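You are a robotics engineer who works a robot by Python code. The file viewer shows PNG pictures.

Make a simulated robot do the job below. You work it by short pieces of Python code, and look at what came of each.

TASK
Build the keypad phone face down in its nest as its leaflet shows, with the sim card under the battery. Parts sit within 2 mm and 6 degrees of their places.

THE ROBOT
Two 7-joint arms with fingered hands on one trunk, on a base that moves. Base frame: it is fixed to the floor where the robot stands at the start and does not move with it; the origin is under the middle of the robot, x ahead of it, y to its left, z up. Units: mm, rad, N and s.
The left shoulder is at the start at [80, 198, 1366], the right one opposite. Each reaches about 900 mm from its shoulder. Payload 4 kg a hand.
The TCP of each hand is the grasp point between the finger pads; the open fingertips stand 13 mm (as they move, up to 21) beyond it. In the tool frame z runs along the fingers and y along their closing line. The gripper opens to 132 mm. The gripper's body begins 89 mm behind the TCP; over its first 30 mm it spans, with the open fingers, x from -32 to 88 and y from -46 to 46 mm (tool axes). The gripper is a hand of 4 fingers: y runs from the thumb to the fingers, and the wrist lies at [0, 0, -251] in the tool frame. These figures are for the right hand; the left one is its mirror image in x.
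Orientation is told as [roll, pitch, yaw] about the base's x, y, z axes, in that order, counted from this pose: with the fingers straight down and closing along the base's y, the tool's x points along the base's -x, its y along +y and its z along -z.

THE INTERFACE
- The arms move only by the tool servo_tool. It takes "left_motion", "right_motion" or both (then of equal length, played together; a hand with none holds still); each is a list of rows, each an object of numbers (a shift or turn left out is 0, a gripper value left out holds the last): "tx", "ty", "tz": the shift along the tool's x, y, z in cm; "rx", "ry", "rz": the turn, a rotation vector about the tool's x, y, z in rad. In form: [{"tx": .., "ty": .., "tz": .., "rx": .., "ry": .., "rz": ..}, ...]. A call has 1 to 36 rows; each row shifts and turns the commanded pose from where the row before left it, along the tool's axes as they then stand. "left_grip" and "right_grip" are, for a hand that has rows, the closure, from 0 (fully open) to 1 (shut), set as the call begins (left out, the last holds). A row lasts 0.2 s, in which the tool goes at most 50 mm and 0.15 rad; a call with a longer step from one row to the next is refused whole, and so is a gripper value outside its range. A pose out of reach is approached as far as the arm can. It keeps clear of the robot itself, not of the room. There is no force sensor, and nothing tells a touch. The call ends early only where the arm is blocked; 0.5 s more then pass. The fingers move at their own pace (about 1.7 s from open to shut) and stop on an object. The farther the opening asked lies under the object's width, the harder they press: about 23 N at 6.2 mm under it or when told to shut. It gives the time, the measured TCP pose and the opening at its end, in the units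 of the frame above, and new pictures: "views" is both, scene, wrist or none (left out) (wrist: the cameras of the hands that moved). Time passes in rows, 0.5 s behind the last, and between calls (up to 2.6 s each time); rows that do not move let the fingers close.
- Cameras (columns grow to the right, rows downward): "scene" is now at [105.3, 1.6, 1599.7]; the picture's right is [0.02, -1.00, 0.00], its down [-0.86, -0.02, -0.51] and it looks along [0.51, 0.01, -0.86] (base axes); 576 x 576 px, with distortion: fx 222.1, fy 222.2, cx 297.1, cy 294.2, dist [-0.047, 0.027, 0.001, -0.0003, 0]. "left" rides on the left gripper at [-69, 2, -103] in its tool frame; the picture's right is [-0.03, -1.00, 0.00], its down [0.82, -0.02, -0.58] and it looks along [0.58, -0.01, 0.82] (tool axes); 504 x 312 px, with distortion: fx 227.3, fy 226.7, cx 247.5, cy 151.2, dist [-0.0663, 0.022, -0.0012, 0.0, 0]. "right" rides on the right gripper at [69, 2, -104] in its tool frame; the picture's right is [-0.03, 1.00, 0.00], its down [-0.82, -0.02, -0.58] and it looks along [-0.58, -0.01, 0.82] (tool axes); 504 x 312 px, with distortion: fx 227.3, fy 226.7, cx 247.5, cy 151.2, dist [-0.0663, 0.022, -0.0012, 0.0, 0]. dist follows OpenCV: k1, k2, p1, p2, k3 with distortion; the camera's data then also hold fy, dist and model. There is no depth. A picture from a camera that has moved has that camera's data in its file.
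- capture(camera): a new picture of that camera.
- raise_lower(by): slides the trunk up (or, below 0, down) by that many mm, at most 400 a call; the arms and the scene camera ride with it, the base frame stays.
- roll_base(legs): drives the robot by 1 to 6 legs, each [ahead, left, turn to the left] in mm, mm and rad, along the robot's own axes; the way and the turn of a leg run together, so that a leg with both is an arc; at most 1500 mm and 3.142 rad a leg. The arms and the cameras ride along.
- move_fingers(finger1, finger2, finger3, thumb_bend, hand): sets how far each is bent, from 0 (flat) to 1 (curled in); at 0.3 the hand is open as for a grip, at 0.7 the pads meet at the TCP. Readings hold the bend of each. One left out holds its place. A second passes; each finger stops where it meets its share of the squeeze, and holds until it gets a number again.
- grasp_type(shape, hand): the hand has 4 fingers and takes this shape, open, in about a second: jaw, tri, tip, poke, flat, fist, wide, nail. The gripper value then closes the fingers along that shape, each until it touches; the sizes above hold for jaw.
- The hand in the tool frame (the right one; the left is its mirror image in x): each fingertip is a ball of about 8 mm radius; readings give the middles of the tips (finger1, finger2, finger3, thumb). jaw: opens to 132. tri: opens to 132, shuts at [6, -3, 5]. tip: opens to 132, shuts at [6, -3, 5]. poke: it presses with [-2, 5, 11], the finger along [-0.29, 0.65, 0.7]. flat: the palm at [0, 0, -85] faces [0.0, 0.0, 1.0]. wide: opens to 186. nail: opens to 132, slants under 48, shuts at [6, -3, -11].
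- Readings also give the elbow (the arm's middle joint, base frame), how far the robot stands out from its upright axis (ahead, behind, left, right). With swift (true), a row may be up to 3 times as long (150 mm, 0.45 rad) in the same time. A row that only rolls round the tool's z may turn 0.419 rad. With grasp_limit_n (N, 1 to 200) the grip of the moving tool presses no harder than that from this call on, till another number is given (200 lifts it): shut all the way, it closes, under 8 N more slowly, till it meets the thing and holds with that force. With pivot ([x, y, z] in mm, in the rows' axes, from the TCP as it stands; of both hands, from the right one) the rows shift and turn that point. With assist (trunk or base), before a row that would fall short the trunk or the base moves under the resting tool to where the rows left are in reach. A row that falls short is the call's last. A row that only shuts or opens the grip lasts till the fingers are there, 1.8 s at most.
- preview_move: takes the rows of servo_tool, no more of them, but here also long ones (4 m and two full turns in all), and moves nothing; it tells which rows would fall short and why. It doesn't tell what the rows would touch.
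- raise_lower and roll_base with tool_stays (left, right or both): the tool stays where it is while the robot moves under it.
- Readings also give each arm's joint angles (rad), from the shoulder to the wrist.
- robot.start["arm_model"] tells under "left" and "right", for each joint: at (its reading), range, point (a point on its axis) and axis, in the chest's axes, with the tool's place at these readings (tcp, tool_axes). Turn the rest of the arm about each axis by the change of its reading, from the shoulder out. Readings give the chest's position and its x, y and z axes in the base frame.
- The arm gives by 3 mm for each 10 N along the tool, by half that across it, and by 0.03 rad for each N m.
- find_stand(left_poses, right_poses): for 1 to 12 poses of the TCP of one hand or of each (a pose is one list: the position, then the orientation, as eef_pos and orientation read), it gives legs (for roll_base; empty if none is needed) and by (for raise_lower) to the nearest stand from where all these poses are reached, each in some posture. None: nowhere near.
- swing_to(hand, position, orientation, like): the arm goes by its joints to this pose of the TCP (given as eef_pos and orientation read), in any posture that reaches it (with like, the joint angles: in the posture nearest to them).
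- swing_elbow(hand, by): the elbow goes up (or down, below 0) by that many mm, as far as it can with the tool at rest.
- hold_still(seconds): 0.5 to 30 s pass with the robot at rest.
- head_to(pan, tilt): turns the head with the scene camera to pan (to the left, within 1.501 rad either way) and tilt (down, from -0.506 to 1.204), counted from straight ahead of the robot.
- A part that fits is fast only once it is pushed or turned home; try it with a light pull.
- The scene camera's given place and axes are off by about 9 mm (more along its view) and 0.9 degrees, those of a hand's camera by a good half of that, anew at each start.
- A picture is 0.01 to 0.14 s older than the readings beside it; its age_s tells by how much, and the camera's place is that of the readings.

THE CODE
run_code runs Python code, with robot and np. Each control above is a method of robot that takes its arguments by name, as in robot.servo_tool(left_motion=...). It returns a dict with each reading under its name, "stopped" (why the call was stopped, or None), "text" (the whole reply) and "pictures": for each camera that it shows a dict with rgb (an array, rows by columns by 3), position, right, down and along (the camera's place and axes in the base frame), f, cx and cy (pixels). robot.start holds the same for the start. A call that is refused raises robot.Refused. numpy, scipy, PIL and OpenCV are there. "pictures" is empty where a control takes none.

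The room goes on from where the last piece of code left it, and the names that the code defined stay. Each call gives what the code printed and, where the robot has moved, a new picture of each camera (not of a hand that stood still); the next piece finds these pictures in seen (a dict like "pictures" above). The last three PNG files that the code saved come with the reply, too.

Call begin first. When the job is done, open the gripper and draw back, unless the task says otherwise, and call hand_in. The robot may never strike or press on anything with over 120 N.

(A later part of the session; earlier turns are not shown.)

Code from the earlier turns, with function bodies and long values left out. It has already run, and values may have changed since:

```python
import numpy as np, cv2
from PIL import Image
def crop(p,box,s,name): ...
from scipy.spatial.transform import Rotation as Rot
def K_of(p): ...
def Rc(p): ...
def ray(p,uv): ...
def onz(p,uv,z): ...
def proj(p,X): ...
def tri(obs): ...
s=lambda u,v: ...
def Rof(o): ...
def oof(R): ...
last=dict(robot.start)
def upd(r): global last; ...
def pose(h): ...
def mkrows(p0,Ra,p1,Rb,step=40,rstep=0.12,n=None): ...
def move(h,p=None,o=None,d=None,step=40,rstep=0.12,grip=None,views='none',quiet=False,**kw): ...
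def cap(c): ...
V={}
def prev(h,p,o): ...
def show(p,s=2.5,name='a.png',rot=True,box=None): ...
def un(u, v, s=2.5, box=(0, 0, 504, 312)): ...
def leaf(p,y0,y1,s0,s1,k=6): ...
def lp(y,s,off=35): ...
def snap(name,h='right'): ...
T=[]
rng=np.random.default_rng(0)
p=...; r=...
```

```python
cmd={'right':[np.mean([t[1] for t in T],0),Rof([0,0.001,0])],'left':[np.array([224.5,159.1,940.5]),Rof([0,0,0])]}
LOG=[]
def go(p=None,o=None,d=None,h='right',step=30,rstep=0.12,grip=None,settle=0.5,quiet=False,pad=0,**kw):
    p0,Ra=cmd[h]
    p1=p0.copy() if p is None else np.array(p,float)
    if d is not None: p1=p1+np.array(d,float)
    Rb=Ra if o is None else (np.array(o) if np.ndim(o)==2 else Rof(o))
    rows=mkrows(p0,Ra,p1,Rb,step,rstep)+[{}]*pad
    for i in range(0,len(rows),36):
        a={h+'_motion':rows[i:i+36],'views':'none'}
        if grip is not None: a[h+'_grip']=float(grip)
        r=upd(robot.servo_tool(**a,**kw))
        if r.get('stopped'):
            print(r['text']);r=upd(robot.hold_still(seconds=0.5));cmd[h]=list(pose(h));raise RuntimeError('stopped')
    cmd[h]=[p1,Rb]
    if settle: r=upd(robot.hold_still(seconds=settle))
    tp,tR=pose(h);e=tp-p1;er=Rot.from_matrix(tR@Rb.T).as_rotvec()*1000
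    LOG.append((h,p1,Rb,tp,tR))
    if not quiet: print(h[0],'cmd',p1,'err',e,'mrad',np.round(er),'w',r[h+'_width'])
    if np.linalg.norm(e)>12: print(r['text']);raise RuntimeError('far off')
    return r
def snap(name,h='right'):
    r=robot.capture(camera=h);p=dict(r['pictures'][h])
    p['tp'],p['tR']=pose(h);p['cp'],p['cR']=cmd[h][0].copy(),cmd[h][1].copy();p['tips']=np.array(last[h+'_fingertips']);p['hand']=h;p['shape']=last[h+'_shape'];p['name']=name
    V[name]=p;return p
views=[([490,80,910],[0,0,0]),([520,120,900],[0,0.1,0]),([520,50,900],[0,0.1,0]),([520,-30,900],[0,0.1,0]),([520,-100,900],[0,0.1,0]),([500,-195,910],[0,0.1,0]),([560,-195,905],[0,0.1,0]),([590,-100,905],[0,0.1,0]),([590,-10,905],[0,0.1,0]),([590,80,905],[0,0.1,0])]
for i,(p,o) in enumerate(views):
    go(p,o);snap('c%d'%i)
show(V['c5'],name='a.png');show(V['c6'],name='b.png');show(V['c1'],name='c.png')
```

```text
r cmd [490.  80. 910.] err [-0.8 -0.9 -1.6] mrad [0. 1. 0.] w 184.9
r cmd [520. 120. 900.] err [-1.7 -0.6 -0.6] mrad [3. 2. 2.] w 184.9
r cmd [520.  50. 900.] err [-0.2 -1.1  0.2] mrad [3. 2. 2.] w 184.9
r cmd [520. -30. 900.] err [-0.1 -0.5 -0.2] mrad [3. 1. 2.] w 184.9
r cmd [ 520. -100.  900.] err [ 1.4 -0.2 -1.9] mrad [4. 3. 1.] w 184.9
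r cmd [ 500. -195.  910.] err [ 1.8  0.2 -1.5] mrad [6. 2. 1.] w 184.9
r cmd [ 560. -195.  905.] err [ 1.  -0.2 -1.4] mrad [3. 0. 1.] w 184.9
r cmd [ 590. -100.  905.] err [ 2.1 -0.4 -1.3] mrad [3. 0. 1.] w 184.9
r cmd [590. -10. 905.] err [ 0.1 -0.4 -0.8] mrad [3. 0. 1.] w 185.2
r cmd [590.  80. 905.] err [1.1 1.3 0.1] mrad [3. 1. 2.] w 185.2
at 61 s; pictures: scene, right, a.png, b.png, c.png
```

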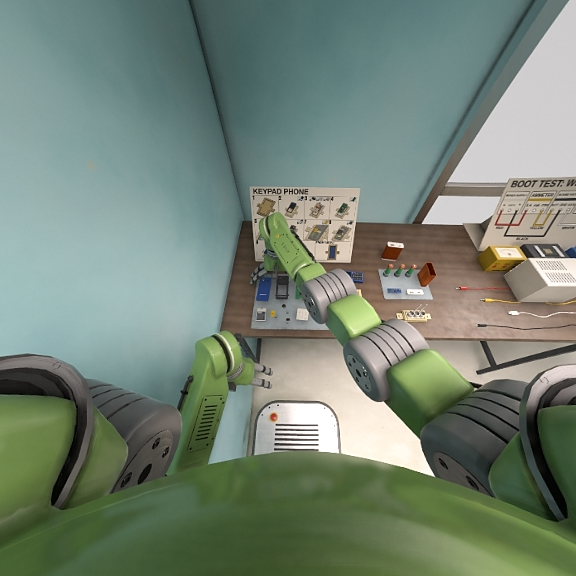

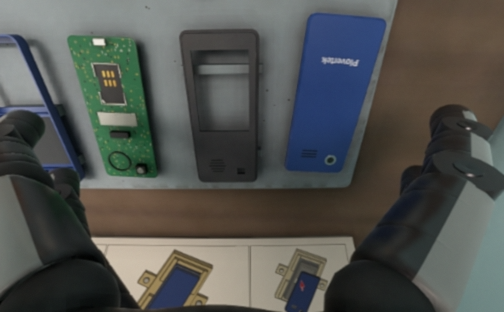

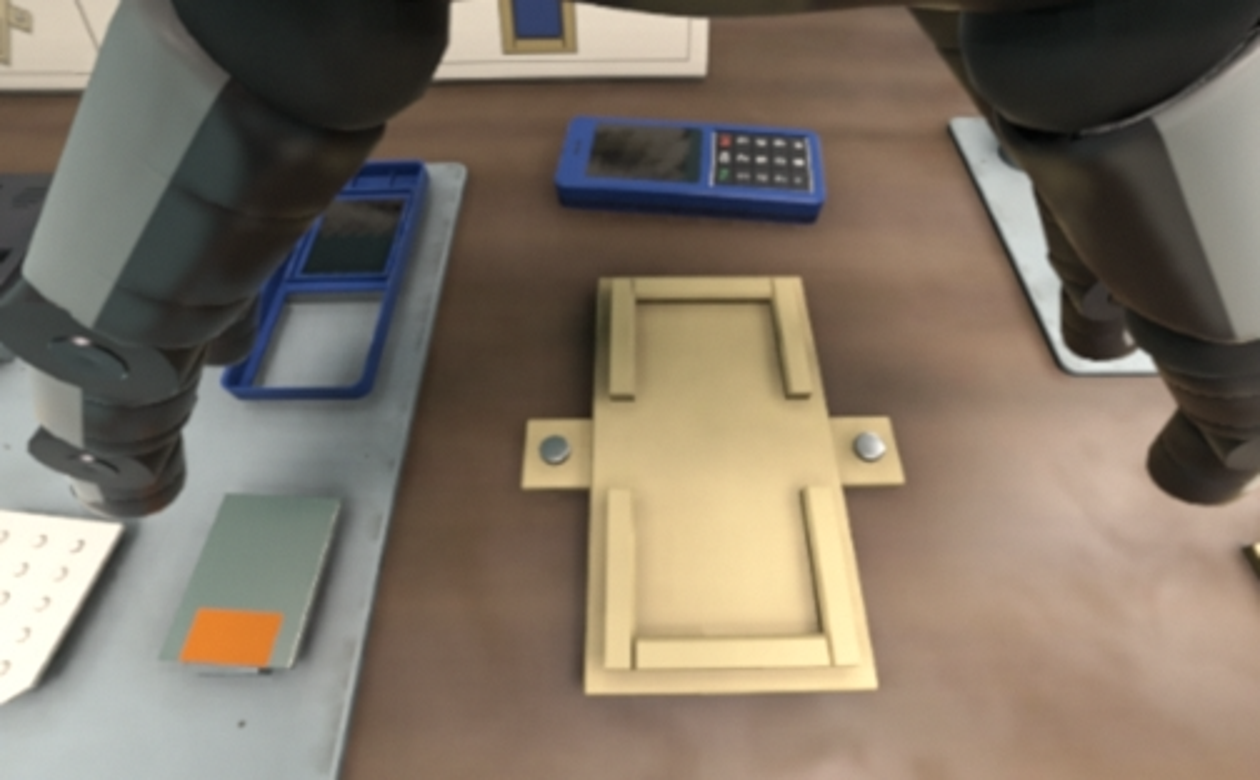

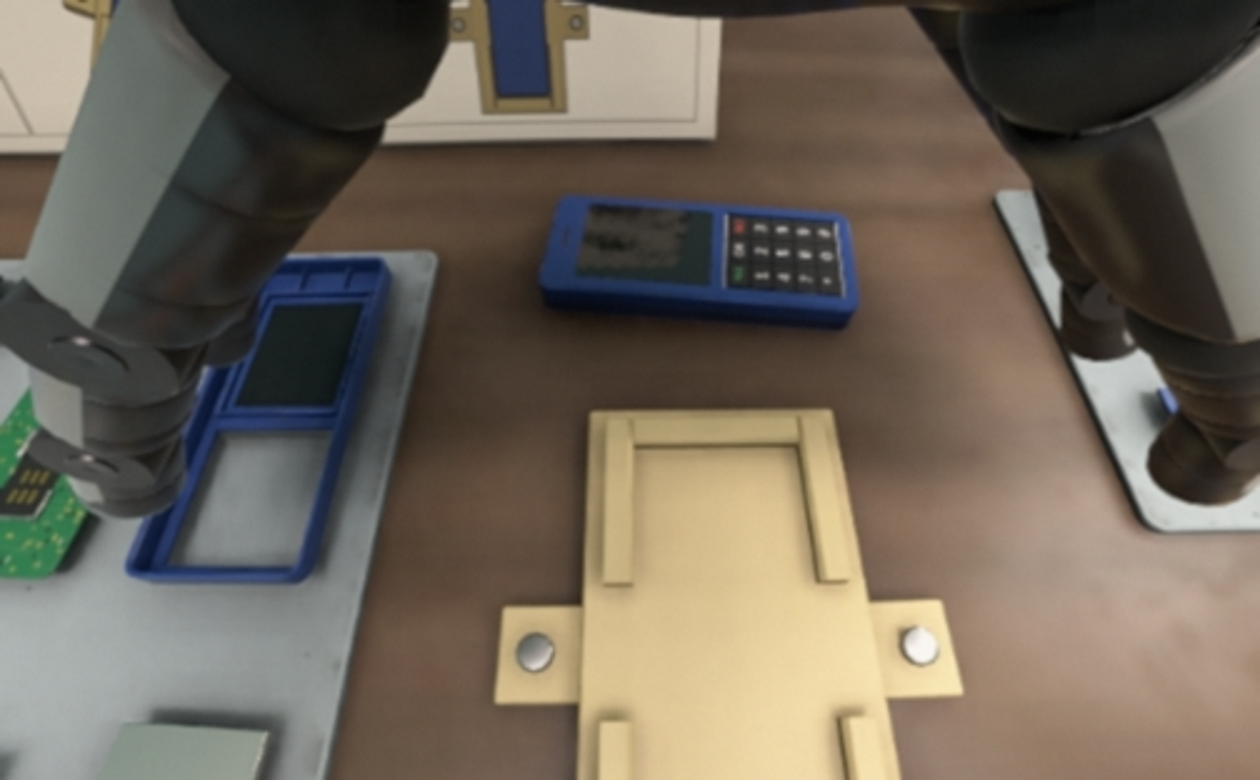

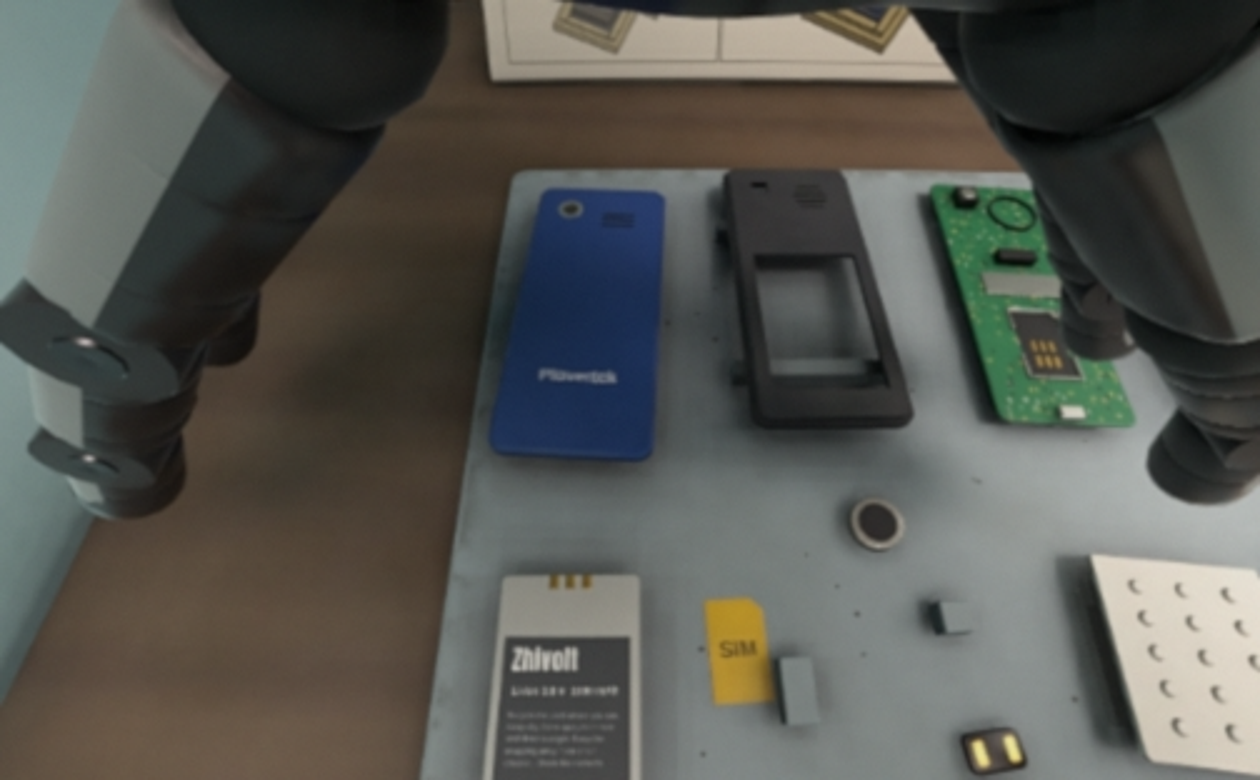

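```python
views=[([520,40,905],[0,0.1,-0.8]),([500,40,905],[0,0.1,-1.57]),([520,-150,915],[0,0.1,-1.57]),([520,-170,915],[0,0.1,-0.7]),([520,-190,915],[0,0.1,0.8]),([520,-190,915],[0,0.1,1.57]),([520,-70,905],[0,0.1,1.57]),([500,50,905],[0,0.1,1.57]),([520,30,905],[0,0.1,2.3]),([520,40,905],[0,0.1,3.1]),([540,-60,905],[0,0.1,3.1]),([530,-190,915],[0,0.1,3.1])]
for i,(p,o) in enumerate(views):
    go(p,o);snap('d%d'%i)
show(V['d1'],name='a.png');show(V['d7'],name='b.png');show(V['d9'],name='c.png')
print(last['right_joint angles'])
```

```text
r cmd [520.  40. 905.] err [-0.1 -0.7 -1.1] mrad [ 6. -2.  4.] w 185.2
r cmd [500.  40. 905.] err [ 1.2  0.6 -0.1] mrad [-1. -1.  5.] w 185.2
r cmd [ 520. -150.  915.] err [ 0.8  0.3 -1.1] mrad [ 1. -1.  5.] w 185.2
r cmd [ 520. -170.  915.] err [ 1.3  0.3 -1.2] mrad [ 6. -1.  2.] w 185.2
r cmd [ 520. -190.  915.] err [ 0.2 -1.  -1.5] mrad [-0.  4.  3.] w 185.2
r cmd [ 520. -190.  915.] err [ 1.   0.8 -1.9] mrad [-0. -2. -1.] w 185.2
r cmd [520. -70. 905.] err [ 1.3  0.7 -1.8] mrad [ 5. -3.  5.] w 185.2
r cmd [500.  50. 905.] err [ 1.3 -0.3 -1.5] mrad [ 5. -3.  5.] w 185.2
r cmd [520.  30. 905.] err [ 0.7 -1.5 -1.5] mrad [-1.  2.  4.] w 185.2
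r cmd [520.  40. 905.] err [ 1.5 -1.4 -0.3] mrad [-1.  1.  8.] w 185.2
r cmd [540. -60. 905.] err [ 0.3  1.7 -1.7] mrad [-1.  1.  6.] w 185.2
r cmd [ 530. -190.  915.] err [-0.9 -0.8 -2.1] mrad [3. 2. 4.] w 185.2
[-0.019, -0.246, 1.218, 0.789, 2.452, 2.046, -2.203]
at 90 s; pictures: scene, right, a.png, b.png, c.png
```

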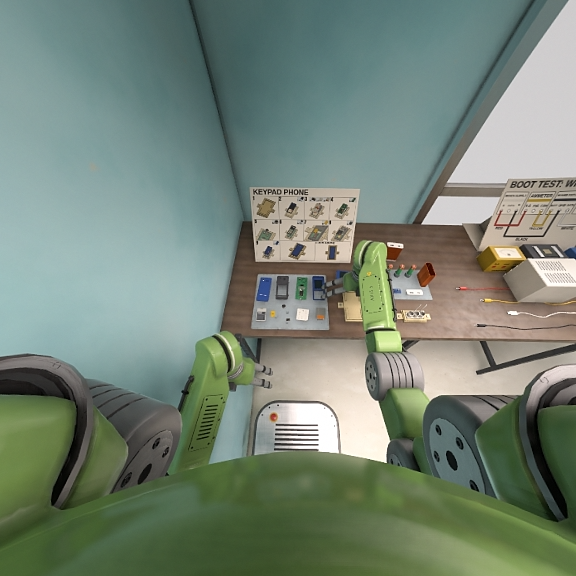

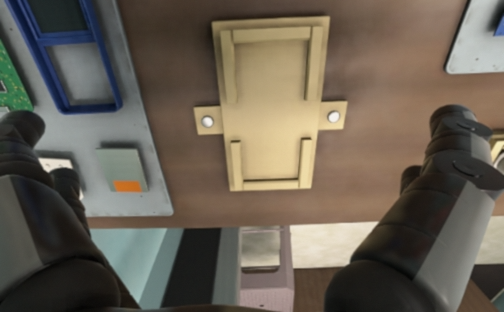

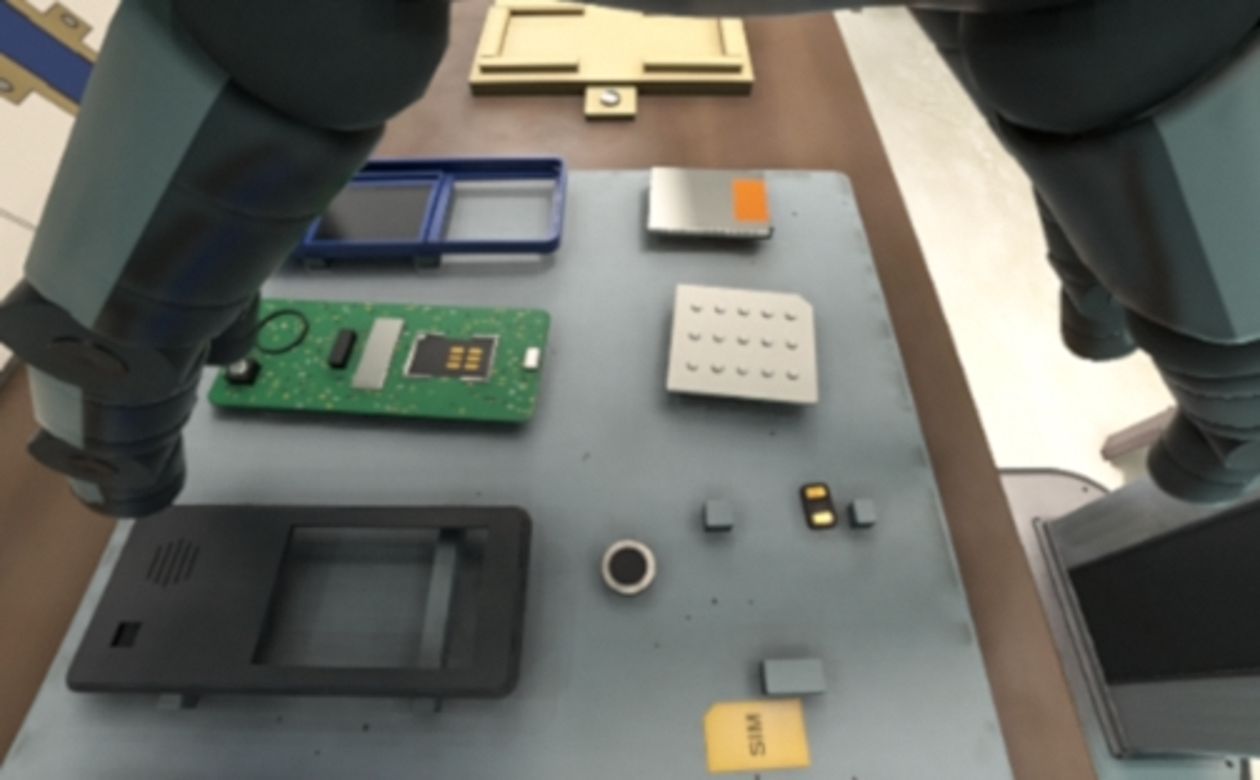

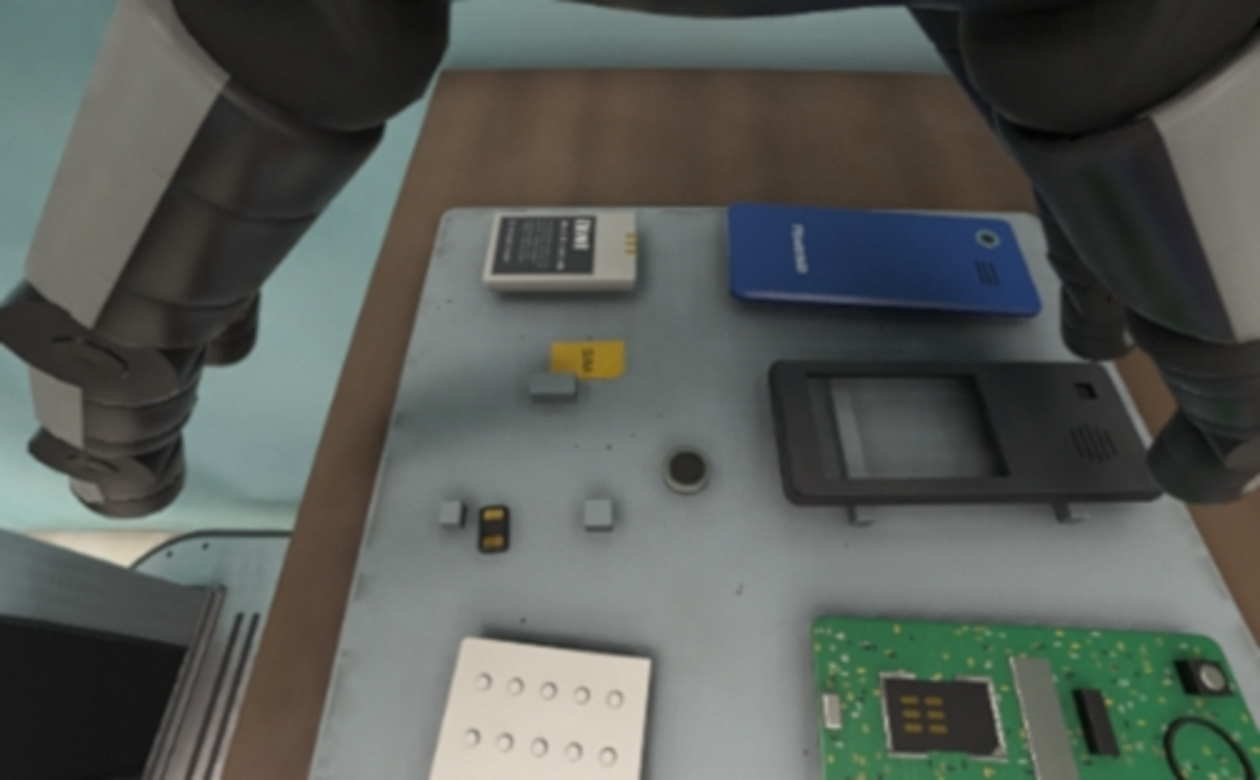

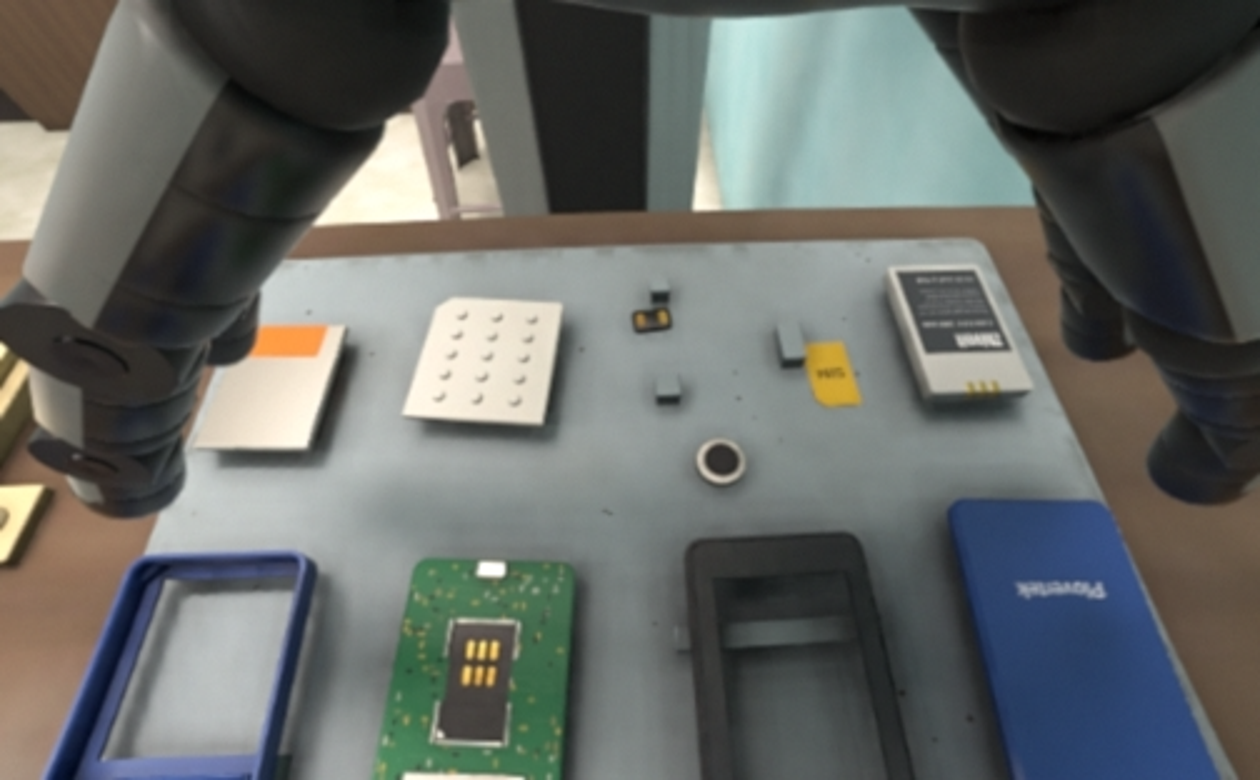

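```python
go([520,-190,930],[0,0,1.5]);go([520,-150,930],[0,0,0])
names=['c%d'%i for i in range(10)]+['d%d'%i for i in range(12)]
Cn=np.mean([V[n]['tR'].T@(V[n]['position']-V[n]['tp']) for n in names],0)
Rn=Rot.from_matrix([V[n]['tR'].T@Rc(V[n]) for n in names]).mean().as_matrix()
print(Cn,Rn,np.std([V[n]['tR'].T@(V[n]['position']-V[n]['tp']) for n in names],0))
print(np.std([Rot.from_matrix(Rn.T@V[n]['tR'].T@Rc(V[n])).as_rotvec() for n in names],0)*1000)
def prior(p):
    Ra=Rc(p)@Rn.T;R=Rot.from_matrix([Ra,p['tR']]).mean().as_matrix()
    return (p['tp']+p['position']-R@Cn)/2,R
HE=dict(C=Cn.copy(),R=Rn.copy(),f=227.3,fy=226.7,cx=247.5,cy=151.2,dist=np.array([-0.0663,0.022,-0.0012,0,0]))
def camof(p,P=None,R=None):
    if P is None: P,R=p['est'] if 'est' in p else prior(p)
    M=R@HE['R']
    return dict(rgb=p['rgb'],position=P+R@HE['C'],right=M[:,0],down=M[:,1],along=M[:,2],f=HE['f'],fy=HE['fy'],cx=HE['cx'],cy=HE['cy'],dist=HE['dist'])
def fproj(c,X):
    q=(X-c['position'])@Rc(c);z=np.maximum(q[...,2],1e-3);x=q[...,0]/z;y=q[...,1]/z;r2=x*x+y*y
    k1,k2,p1,p2,_=c['dist'];g=1+k1*r2+k2*r2*r2
    return np.stack([c['f']*(x*g+2*p1*x*y+p2*(r2+2*x*x))+c['cx'],c['fy']*(y*g+p1*(r2+2*y*y)+2*p2*x*y)+c['cy']],-1)
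def top(c,x0,x1,y0,y1,z,k,img=None,interp=cv2.INTER_CUBIC):
    # rows: x from x1 down to x0 ; cols: y from y1 down to y0
    xs=x1-np.arange(int(round((x1-x0)*k))+1)/k;ys=y1-np.arange(int(round((y1-y0)*k))+1)/k
    Xg,Yg=np.meshgrid(xs,ys,indexing='ij')
    uv=np.clip(fproj(c,np.stack([Xg,Yg,np.full_like(Xg,z)],-1)),-1e4,1e4).astype(np.float32)
    return cv2.remap(c['rgb'] if img is None else img,uv[...,0],uv[...,1],interp)
MW=np.full((312,504),255,np.uint8)
cv2.fillPoly(MW,[np.array(a) for a in([(0,106),(48,106),(50,140),(32,160),(84,166),(87,215),(142,312),(0,312)],[(426,100),(472,102),(504,148),(504,312),(320,312),(324,270),(363,243),(396,200),(396,163),(426,158)],[(0,301),(504,301),(504,312),(0,312)])],0)
MW[:2]=0;MW[:,:2]=0;MW[:,-2:]=0
def match(refc,refm,c,m,X,half=6,srch=6,k=3,Xr=None):
    Xr=X if Xr is None else Xr
    a=top(refc,Xr[0]-half,Xr[0]+half,Xr[1]-half,Xr[1]+half,Xr[2],k)
    mm=top(c,X[0]-half-1,X[0]+half+1,X[1]-half-1,X[1]+half+1,X[2],1,m,cv2.INTER_NEAREST)
    if mm.min()==0: return None
    H=half+srch
    b=top(c,X[0]-H,X[0]+H,X[1]-H,X[1]+H,X[2],k)
    s=cv2.matchTemplate(b.astype(np.float32),a.astype(np.float32),cv2.TM_CCOEFF_NORMED)
    i,j=np.unravel_index(s.argmax(),s.shape)
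    if i in(0,s.shape[0]-1) or j in(0,s.shape[1]-1): return None
    Hs=np.array([[s[i+1,j]+s[i-1,j]-2*s[i,j],(s[i+1,j+1]+s[i-1,j-1]-s[i+1,j-1]-s[i-1,j+1])/4],[0,s[i,j+1]+s[i,j-1]-2*s[i,j]]]);Hs[1,0]=Hs[0,1]
    ev=np.linalg.eigvalsh(-Hs)
    if ev[0]<=1e-4: return None
    dd=-np.linalg.solve(Hs,[(s[i+1,j]-s[i-1,j])/2,(s[i,j+1]-s[i,j-1])/2])
    if abs(dd).max()>1.2: return None
    Y=X+np.array([srch-(i+dd[0])/k,srch-(j+dd[1])/k,0])
    return fproj(c,Y),s[i,j],ev[0]
LM=[]
for n in ['c0','c2','c3','c4','c5','c6','c7','c8','c9','c1']:
    c=camof(V[n]);g=cv2.cvtColor(c['rgb'],cv2.COLOR_RGB2GRAY)
    m=cv2.erode(MW,np.ones((25,25),np.uint8));m[170:]=0;m[:,:70]=0;m[:,430:]=0
    for uv in cv2.goodFeaturesToTrack(cv2.GaussianBlur(g,(0,0),0.8),80,0.004,8,mask=m,blockSize=5).reshape(-1,2):
        X=onz(c,uv,858)
        if X[0]>700 or X[0]<400 or X[1]<-300: continue
        if any(np.linalg.norm(X[:2]-l['X'][:2])<6 for l in LM): continue
        LM.append(dict(X=X,ref=n,uv=uv.astype(float)))
def track(srch,thr):
    O=[];cs={n:camof(V[n]) for n in names}
    for li,l in enumerate(LM):
        Xr=onz(cs[l['ref']],l['uv'],l['X'][2]);o=[(l['ref'],li,l['uv'])]
        for n in names:
            if n==l['ref']: continue
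            if np.linalg.norm(cs[n]['position']-Xr)>260: continue
            r=match(cs[l['ref']],MW,cs[n],MW,Xr,half=5,srch=srch)
            if r and r[1]>thr and r[2]>0.004: o.append((n,li,r[0]))
        if len(o)>=4: O+=o
    return O
O=track(8,0.85);print(len(LM),len(O),{n:sum(o[0]==n for o in O) for n in names})
```

```text
r cmd [ 520. -190.  930.] err [ 1.9 -0.2 -2.2] mrad [ 4. -0.  3.] w 185.2
r cmd [ 520. -150.  930.] err [ 2.   1.2 -1.9] mrad [ 3. -2.  5.] w 185.2
[  69.34    1.51 -103.54] [[-0.03 -0.82 -0.58]
 [ 1.   -0.02 -0.01]
 [-0.   -0.58  0.82]] [1.04 0.89 0.66]
[1.13 1.37 1.1 ]
291 642 {'c0': 49, 'c1': 39, 'c2': 64, 'c3': 58, 'c4': 41, 'c5': 22, 'c6': 20, 'c7': 38, 'c8': 47, 'c9': 33, 'd0': 55, 'd1': 39, 'd2': 9, 'd3': 32, 'd4': 21, 'd5': 13, 'd6': 23, 'd7': 22, 'd8': 11, 'd9': 4, 'd10': 1, 'd11': 1}
at 97 s; pictures: scene, right
```

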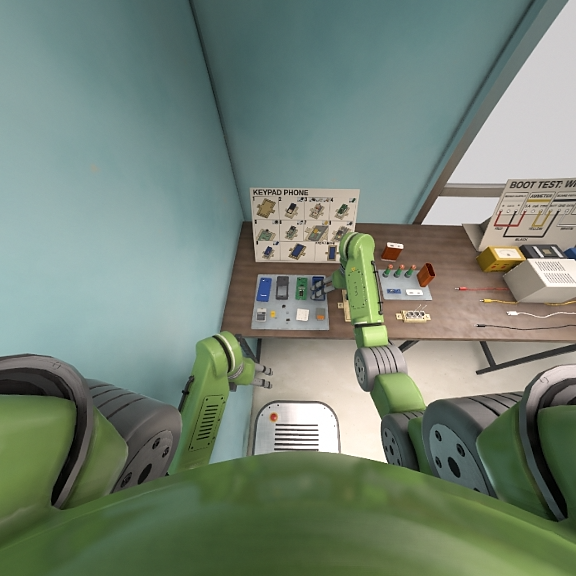

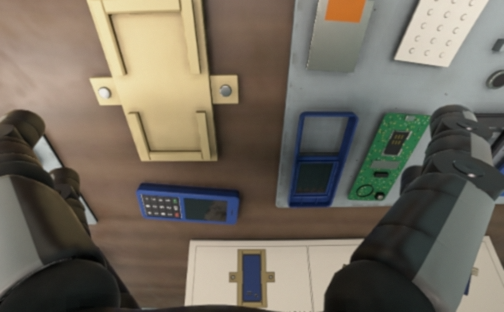

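```python
from scipy.optimize import least_squares
from scipy.sparse import lil_matrix
import time
def BA(O,free_intr=False,nfev=40):
    ls=sorted({o[1] for o in O});lix={l:i for i,l in enumerate(ls)};vix={n:i for i,n in enumerate(names)}
    vi=np.array([vix[o[0]] for o in O]);li=np.array([lix[o[1]] for o in O]);uv=np.array([o[2] for o in O])
    P0=np.array([prior(V[n])[0] for n in names]);Q0=np.array([prior(V[n])[1] for n in names]);nv=len(names)
    x0=np.r_[HE['C']-Cn,Rot.from_matrix(Rn.T@HE['R']).as_rotvec()*200,HE['f']-227.3,HE['cx']-247.5,HE['cy']-151.2,np.zeros(6*nv),np.concatenate([LM[l]['X'] for l in ls])]
    def unpack(x):
        C=Cn+x[:3];R=Rn@Rot.from_rotvec(x[3:6]/200).as_matrix();dv=x[9:9+6*nv].reshape(nv,6)
        return C,R,P0+dv[:,:3],Rot.from_rotvec(dv[:,3:]/200).as_matrix()@Q0,x[9+6*nv:].reshape(-1,3),dv
    def rp(x):
        C,R,P,Q,X,dv=unpack(x)
        q=(np.einsum('nij,ni->nj',Q[vi],X[li]-P[vi])-C)@R
        c=dict(position=np.zeros(3),right=np.eye(3)[0],down=np.eye(3)[1],along=np.eye(3)[2],f=227.3+x[6],fy=226.7+x[6],cx=247.5+x[7],cy=151.2+x[8],dist=HE['dist'])
        return fproj(c,q)-uv,dv
    si=1.0 if free_intr else 0.01
    def f(x):
        e,dv=rp(x);e=e/0.3;n2=(e**2).sum(1,keepdims=True)+1e-9
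        e=e*np.sqrt(np.log1p(n2/3)*3/n2)
        return np.r_[e.ravel(),x[:3]/5,x[3:6]/2,x[6:9]/si,(dv/np.array([.5,.5,.5,.2,.2,.2])).ravel()]
    n=len(O);Sp=lil_matrix((2*n+9+6*nv,len(x0)),dtype=int)
    for k in range(n):
        Sp[2*k:2*k+2,:9]=1;Sp[2*k:2*k+2,9+6*vi[k]:15+6*vi[k]]=1;a=9+6*nv+3*li[k];Sp[2*k:2*k+2,a:a+3]=1
    for k in range(9+6*nv): Sp[2*n+k,k]=1
    from scipy.optimize._numdiff import approx_derivative,group_columns
    from scipy.sparse import identity
    from scipy.sparse.linalg import spsolve
    Sp=Sp.tocsr();grp=group_columns(Sp);x=x0;lam=1e-2;r=f(x)
    for it in range(nfev):
        J=approx_derivative(f,x,method='2-point',abs_step=1e-4,sparsity=(Sp,grp));A=(J.T@J).tocsc();g=J.T@r
        for _ in range(8):
            dx=spsolve(A+lam*identity(len(x),format='csc'),-g);r2=f(x+dx)
            if r2@r2<r@r: break
            lam*=10
        else: break
        imp=r@r-r2@r2;x=x+dx;r=r2;lam=max(lam/10,1e-4)
        if imp<0.02: break
    C,R,P,Q,X,dv=unpack(x);e,_=rp(x)
    HE.update(C=C,R=R,f=227.3+x[6],fy=226.7+x[6],cx=247.5+x[7],cy=151.2+x[8])
    for n_,i in vix.items(): V[n_]['est']=(P[i],Q[i])
    for l,i in lix.items():
        if 845<X[i][2]<880: LM[l]['X']=X[i].copy();LM[l]['err']=np.sqrt((e[li==i]**2).sum(1).mean());LM[l]['n']=int((li==i).sum())
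    sd=np.sqrt(np.diag(np.linalg.inv(A.toarray()+1e-6*np.eye(len(x))))[:9])
    print('it',it,'cost',round(r@r),'dC',x[:3],'dR mrad',x[3:6]*5,'intr',x[6:9],'sd',sd,'med px',np.median(np.linalg.norm(e,axis=1)),'dv rms',np.sqrt((dv**2).mean(0)))
t=time.time()
BA(O)
for sr in (5,3):
    O=track(sr,0.8);print(len(O),{n:sum(o[0]==n for o in O) for n in names});BA(O)
print(time.time()-t)
```

```text
it 30 cost 757 dC [-1.13  4.77  0.28] dR mrad [ -7.8    6.98 -15.08] intr [ 0. -0. -0.] sd [0.41 0.19 3.69 0.16 0.17 0.2  0.01 0.01 0.01] med px 0.17497567327548125 dv rms [0.44 0.38 0.34 0.05 0.04 0.1 ]
1095 {'c0': 69, 'c1': 51, 'c2': 93, 'c3': 73, 'c4': 62, 'c5': 33, 'c6': 30, 'c7': 51, 'c8': 50, 'c9': 39, 'd0': 70, 'd1': 67, 'd2': 36, 'd3': 45, 'd4': 27, 'd5': 24, 'd6': 44, 'd7': 50, 'd8': 47, 'd9': 59, 'd10': 49, 'd11': 26}
it 39 cost 1466 dC [-1.26  4.72  0.45] dR mrad [ -7.13   7.05 -14.14] intr [ 0. -0. -0.] sd [0.39 0.15 3.66 0.1  0.13 0.18 0.01 0.01 0.01] med px 0.18668250350506252 dv rms [0.47 0.4  0.41 0.07 0.05 0.16]
1083 {'c0': 68, 'c1': 48, 'c2': 88, 'c3': 72, 'c4': 61, 'c5': 33, 'c6': 30, 'c7': 49, 'c8': 51, 'c9': 40, 'd0': 70, 'd1': 63, 'd2': 34, 'd3': 45, 'd4': 27, 'd5': 25, 'd6': 47, 'd7': 54, 'd8': 48, 'd9': 57, 'd10': 48, 'd11': 25}
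it 34 cost 1167 dC [-1.25  4.73  0.53] dR mrad [ -7.17   6.98 -14.15] intr [ 0. -0. -0.] sd [0.39 0.15 3.66 0.1  0.13 0.18 0.01 0.01 0.01] med px 0.18157794515658318 dv rms [0.47 0.4  0.4  0.07 0.06 0.16]
50.83844184875488
at 97 s; pictures: none, as the robot has not moved
```

```python
views=[([480,-30,925],[0,0.6,0]),([470,-130,925],[0,0.6,0]),([500,-100,955],[0.5,0.2,0]),([500,-10,955],[0.5,0.2,0]),([500,20,955],[-0.5,0.2,0]),([500,-80,955],[-0.5,0.2,0]),([500,-60,930],[0,-0.3,0]),([490,30,930],[0,-0.3,0])]
for i,(p,o) in enumerate(views):
    go(p,o);snap('e%d'%i)
go([520,-90,930],[0,0,0])
names+=['e%d'%i for i in range(8)]
O=track(4,0.8);print(len(O),{n:sum(o[0]==n for o in O) for n in names});BA(O,nfev=20)
show(V['e0'],name='a.png')
```

```text
r cmd [480. -30. 925.] err [ 1.1  2.  -1.6] mrad [3. 1. 5.] w 185.2
r cmd [ 470. -130.  925.] err [ 0.3  0.2 -1.4] mrad [2. 2. 3.] w 185.2
r cmd [ 500. -100.  955.] err [ 1.  -0.6 -0.2] mrad [3. 0. 3.] w 185.2
r cmd [500. -10. 955.] err [ 0.4 -0.4 -0.8] mrad [3. 0. 3.] w 185.2
r cmd [500.  20. 955.] err [ 1.7 -0.8 -2. ] mrad [ 5. -2.  6.] w 185.2
r cmd [500. -80. 955.] err [ 0.8 -0.7 -2.5] mrad [ 5. -2.  6.] w 185.2
r cmd [500. -60. 930.] err [ 0.4 -0.5 -1.6] mrad [-3.  3.  9.] w 185.2
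r cmd [490.  30. 930.] err [-1.1 -0.7 -0.3] mrad [1. 4. 5.] w 185.2
r cmd [520. -90. 930.] err [ 2.3 -1.1 -3.2] mrad [ 3. -1.  2.] w 185.2
1621 {'c0': 88, 'c1': 64, 'c2': 107, 'c3': 78, 'c4': 64, 'c5': 32, 'c6': 30, 'c7': 50, 'c8': 52, 'c9': 41, 'd0': 74, 'd1': 69, 'd2': 34, 'd3': 45, 'd4': 26, 'd5': 24, 'd6': 49, 'd7': 59, 'd8': 49, 'd9': 58, 'd10': 50, 'd11': 23, 'e0': 70, 'e1': 33, 'e2': 32, 'e3': 54, 'e4': 73, 'e5': 65, 'e6': 47, 'e7': 81}
it 19 cost 1839 dC [-1.13  4.78 -1.62] dR mrad [ -6.84   6.83 -13.61] intr [ 0. -0. -0.] sd [0.15 0.13 0.39 0.09 0.1  0.14 0.01 0.01 0.01] med px 0.1877114605280575 dv rms [0.48 0.38 0.37 0.07 0.05 0.16]
at 117 s; pictures: scene, right, a.png
```

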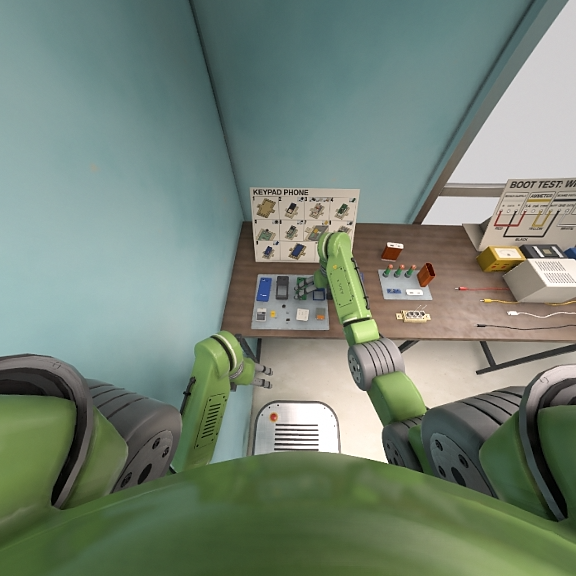

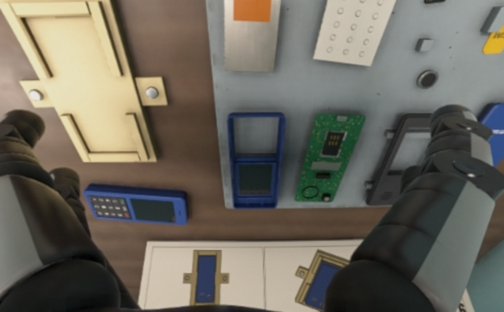

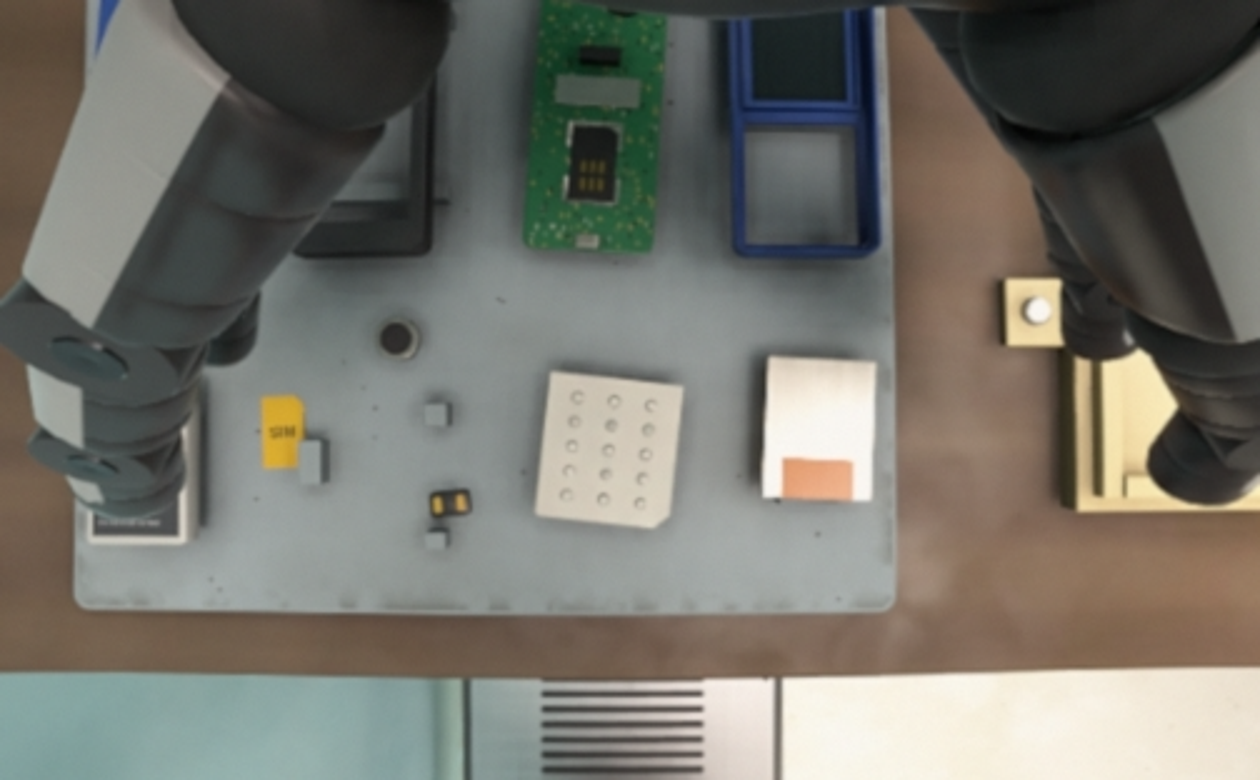

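```python
BA(O,free_intr=True,nfev=15)
def fuse(ns,x0,x1,y0,y1,z,k,mask=None,pw=4):
    acc=0;W=0
    for n in ns:
        c=camof(V[n]);im=top(c,x0,x1,y0,y1,z,k).astype(np.float32)
        m=top(c,x0,x1,y0,y1,z,k,MW if mask is None else mask,cv2.INTER_LINEAR).astype(np.float32)/255
        xs=x1-np.arange(im.shape[0])/k;ys=y1-np.arange(im.shape[1])/k
        d2=(xs[:,None]-c['position'][0])**2+(ys[None]-c['position'][1])**2+(z-c['position'][2])**2
        w=m*(150**2/d2)**pw;acc=acc+im*w[...,None];W=W+w
    return np.clip(acc/np.maximum(W,1e-9)[...,None],0,255).astype(np.uint8)
im=fuse(names,400,680,-290,210,858,3)
for l in LM:
    if l.get('n',0)>=5 and l['err']<0.45:
        u,v=int((210-l['X'][1])*3),int((680-l['X'][0])*3)
        cv2.circle(im,(u,v),2,(255,0,0),-1);cv2.putText(im,'%.1f'%(l['X'][2]-850),(u+3,v),0,0.38,(255,255,0),1,cv2.LINE_AA)
Image.fromarray(im).save('a.png')
```

```text
it 14 cost 1757 dC [-1.06  4.51 -1.36] dR mrad [ -5.51   6.25 -13.54] intr [-0.06 -0.47 -0.53] sd [0.2  0.16 0.45 0.19 0.1  0.14 0.3  0.13 0.25] med px 0.1832501767100558 dv rms [0.49 0.37 0.35 0.07 0.06 0.15]
at 117 s; pictures: a.png
```

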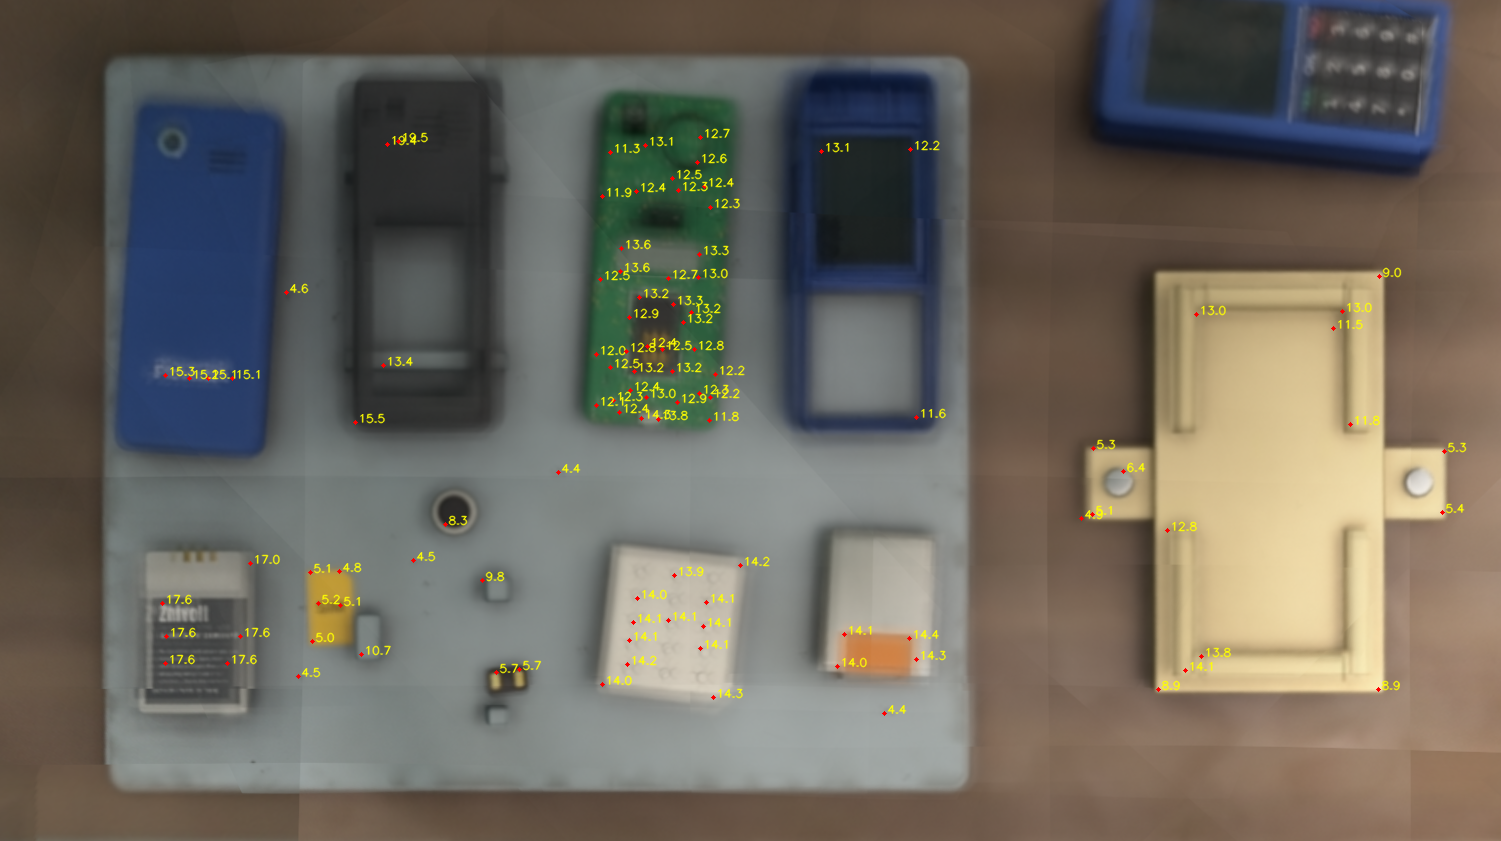

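```python
def grid(im,x1,y1,k,st=10,col=(255,0,255),lines=False):
    im=np.ascontiguousarray(im);H,W=im.shape[:2]
    xs=[x for x in range(int(x1)+1-400,int(x1)+1) if x%st==0 and (x1-x)*k<H];ys=[y for y in range(int(y1)-600,int(y1)+1) if y%st==0 and (y1-y)*k<W]
    for x in xs:
        v=int(round((x1-x)*k));cv2.putText(im,str(x),(0,v+4),0,0.4,(255,255,0),1,cv2.LINE_AA)
        for y in ys:
            u=int(round((y1-y)*k));cv2.drawMarker(im,(u,v),col,cv2.MARKER_CROSS,5,1)
    for y in ys:
        u=int(round((y1-y)*k));cv2.putText(im,str(y),(u-14,12),0,0.4,(255,255,0),1,cv2.LINE_AA)
    return im
def enh(im,g=0.6,sh=1.0,s=4):
    a=(im.astype(np.float32)/255)**g;a=a+sh*(a-cv2.GaussianBlur(a,(0,0),s))
    return np.clip(a*255,0,255).astype(np.uint8)
def panel(ims,name='a.png'):
    H=max(i.shape[0] for i in ims)
    Image.fromarray(np.hstack([np.pad(i,((0,H-i.shape[0]),(0,6),(0,0))) for i in ims])).save(name)
def fv(ns,x0,x1,y0,y1,z,k,g=0.6,sh=1.0,mask=None,st=10): return grid(enh(fuse(ns,x0,x1,y0,y1,z,k,mask),g,sh,k*0.7),x1,y1,k,st)
panel([fv(names,530,665,-110,-48,z,8) for z in (862,865,868)],'a.png')
panel([fv(names,445,600,-258,-168,z,7,1.3) for z in (859.5,863.5)],'b.png')
```

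```text
at 117 s; pictures: a.png, b.png
```

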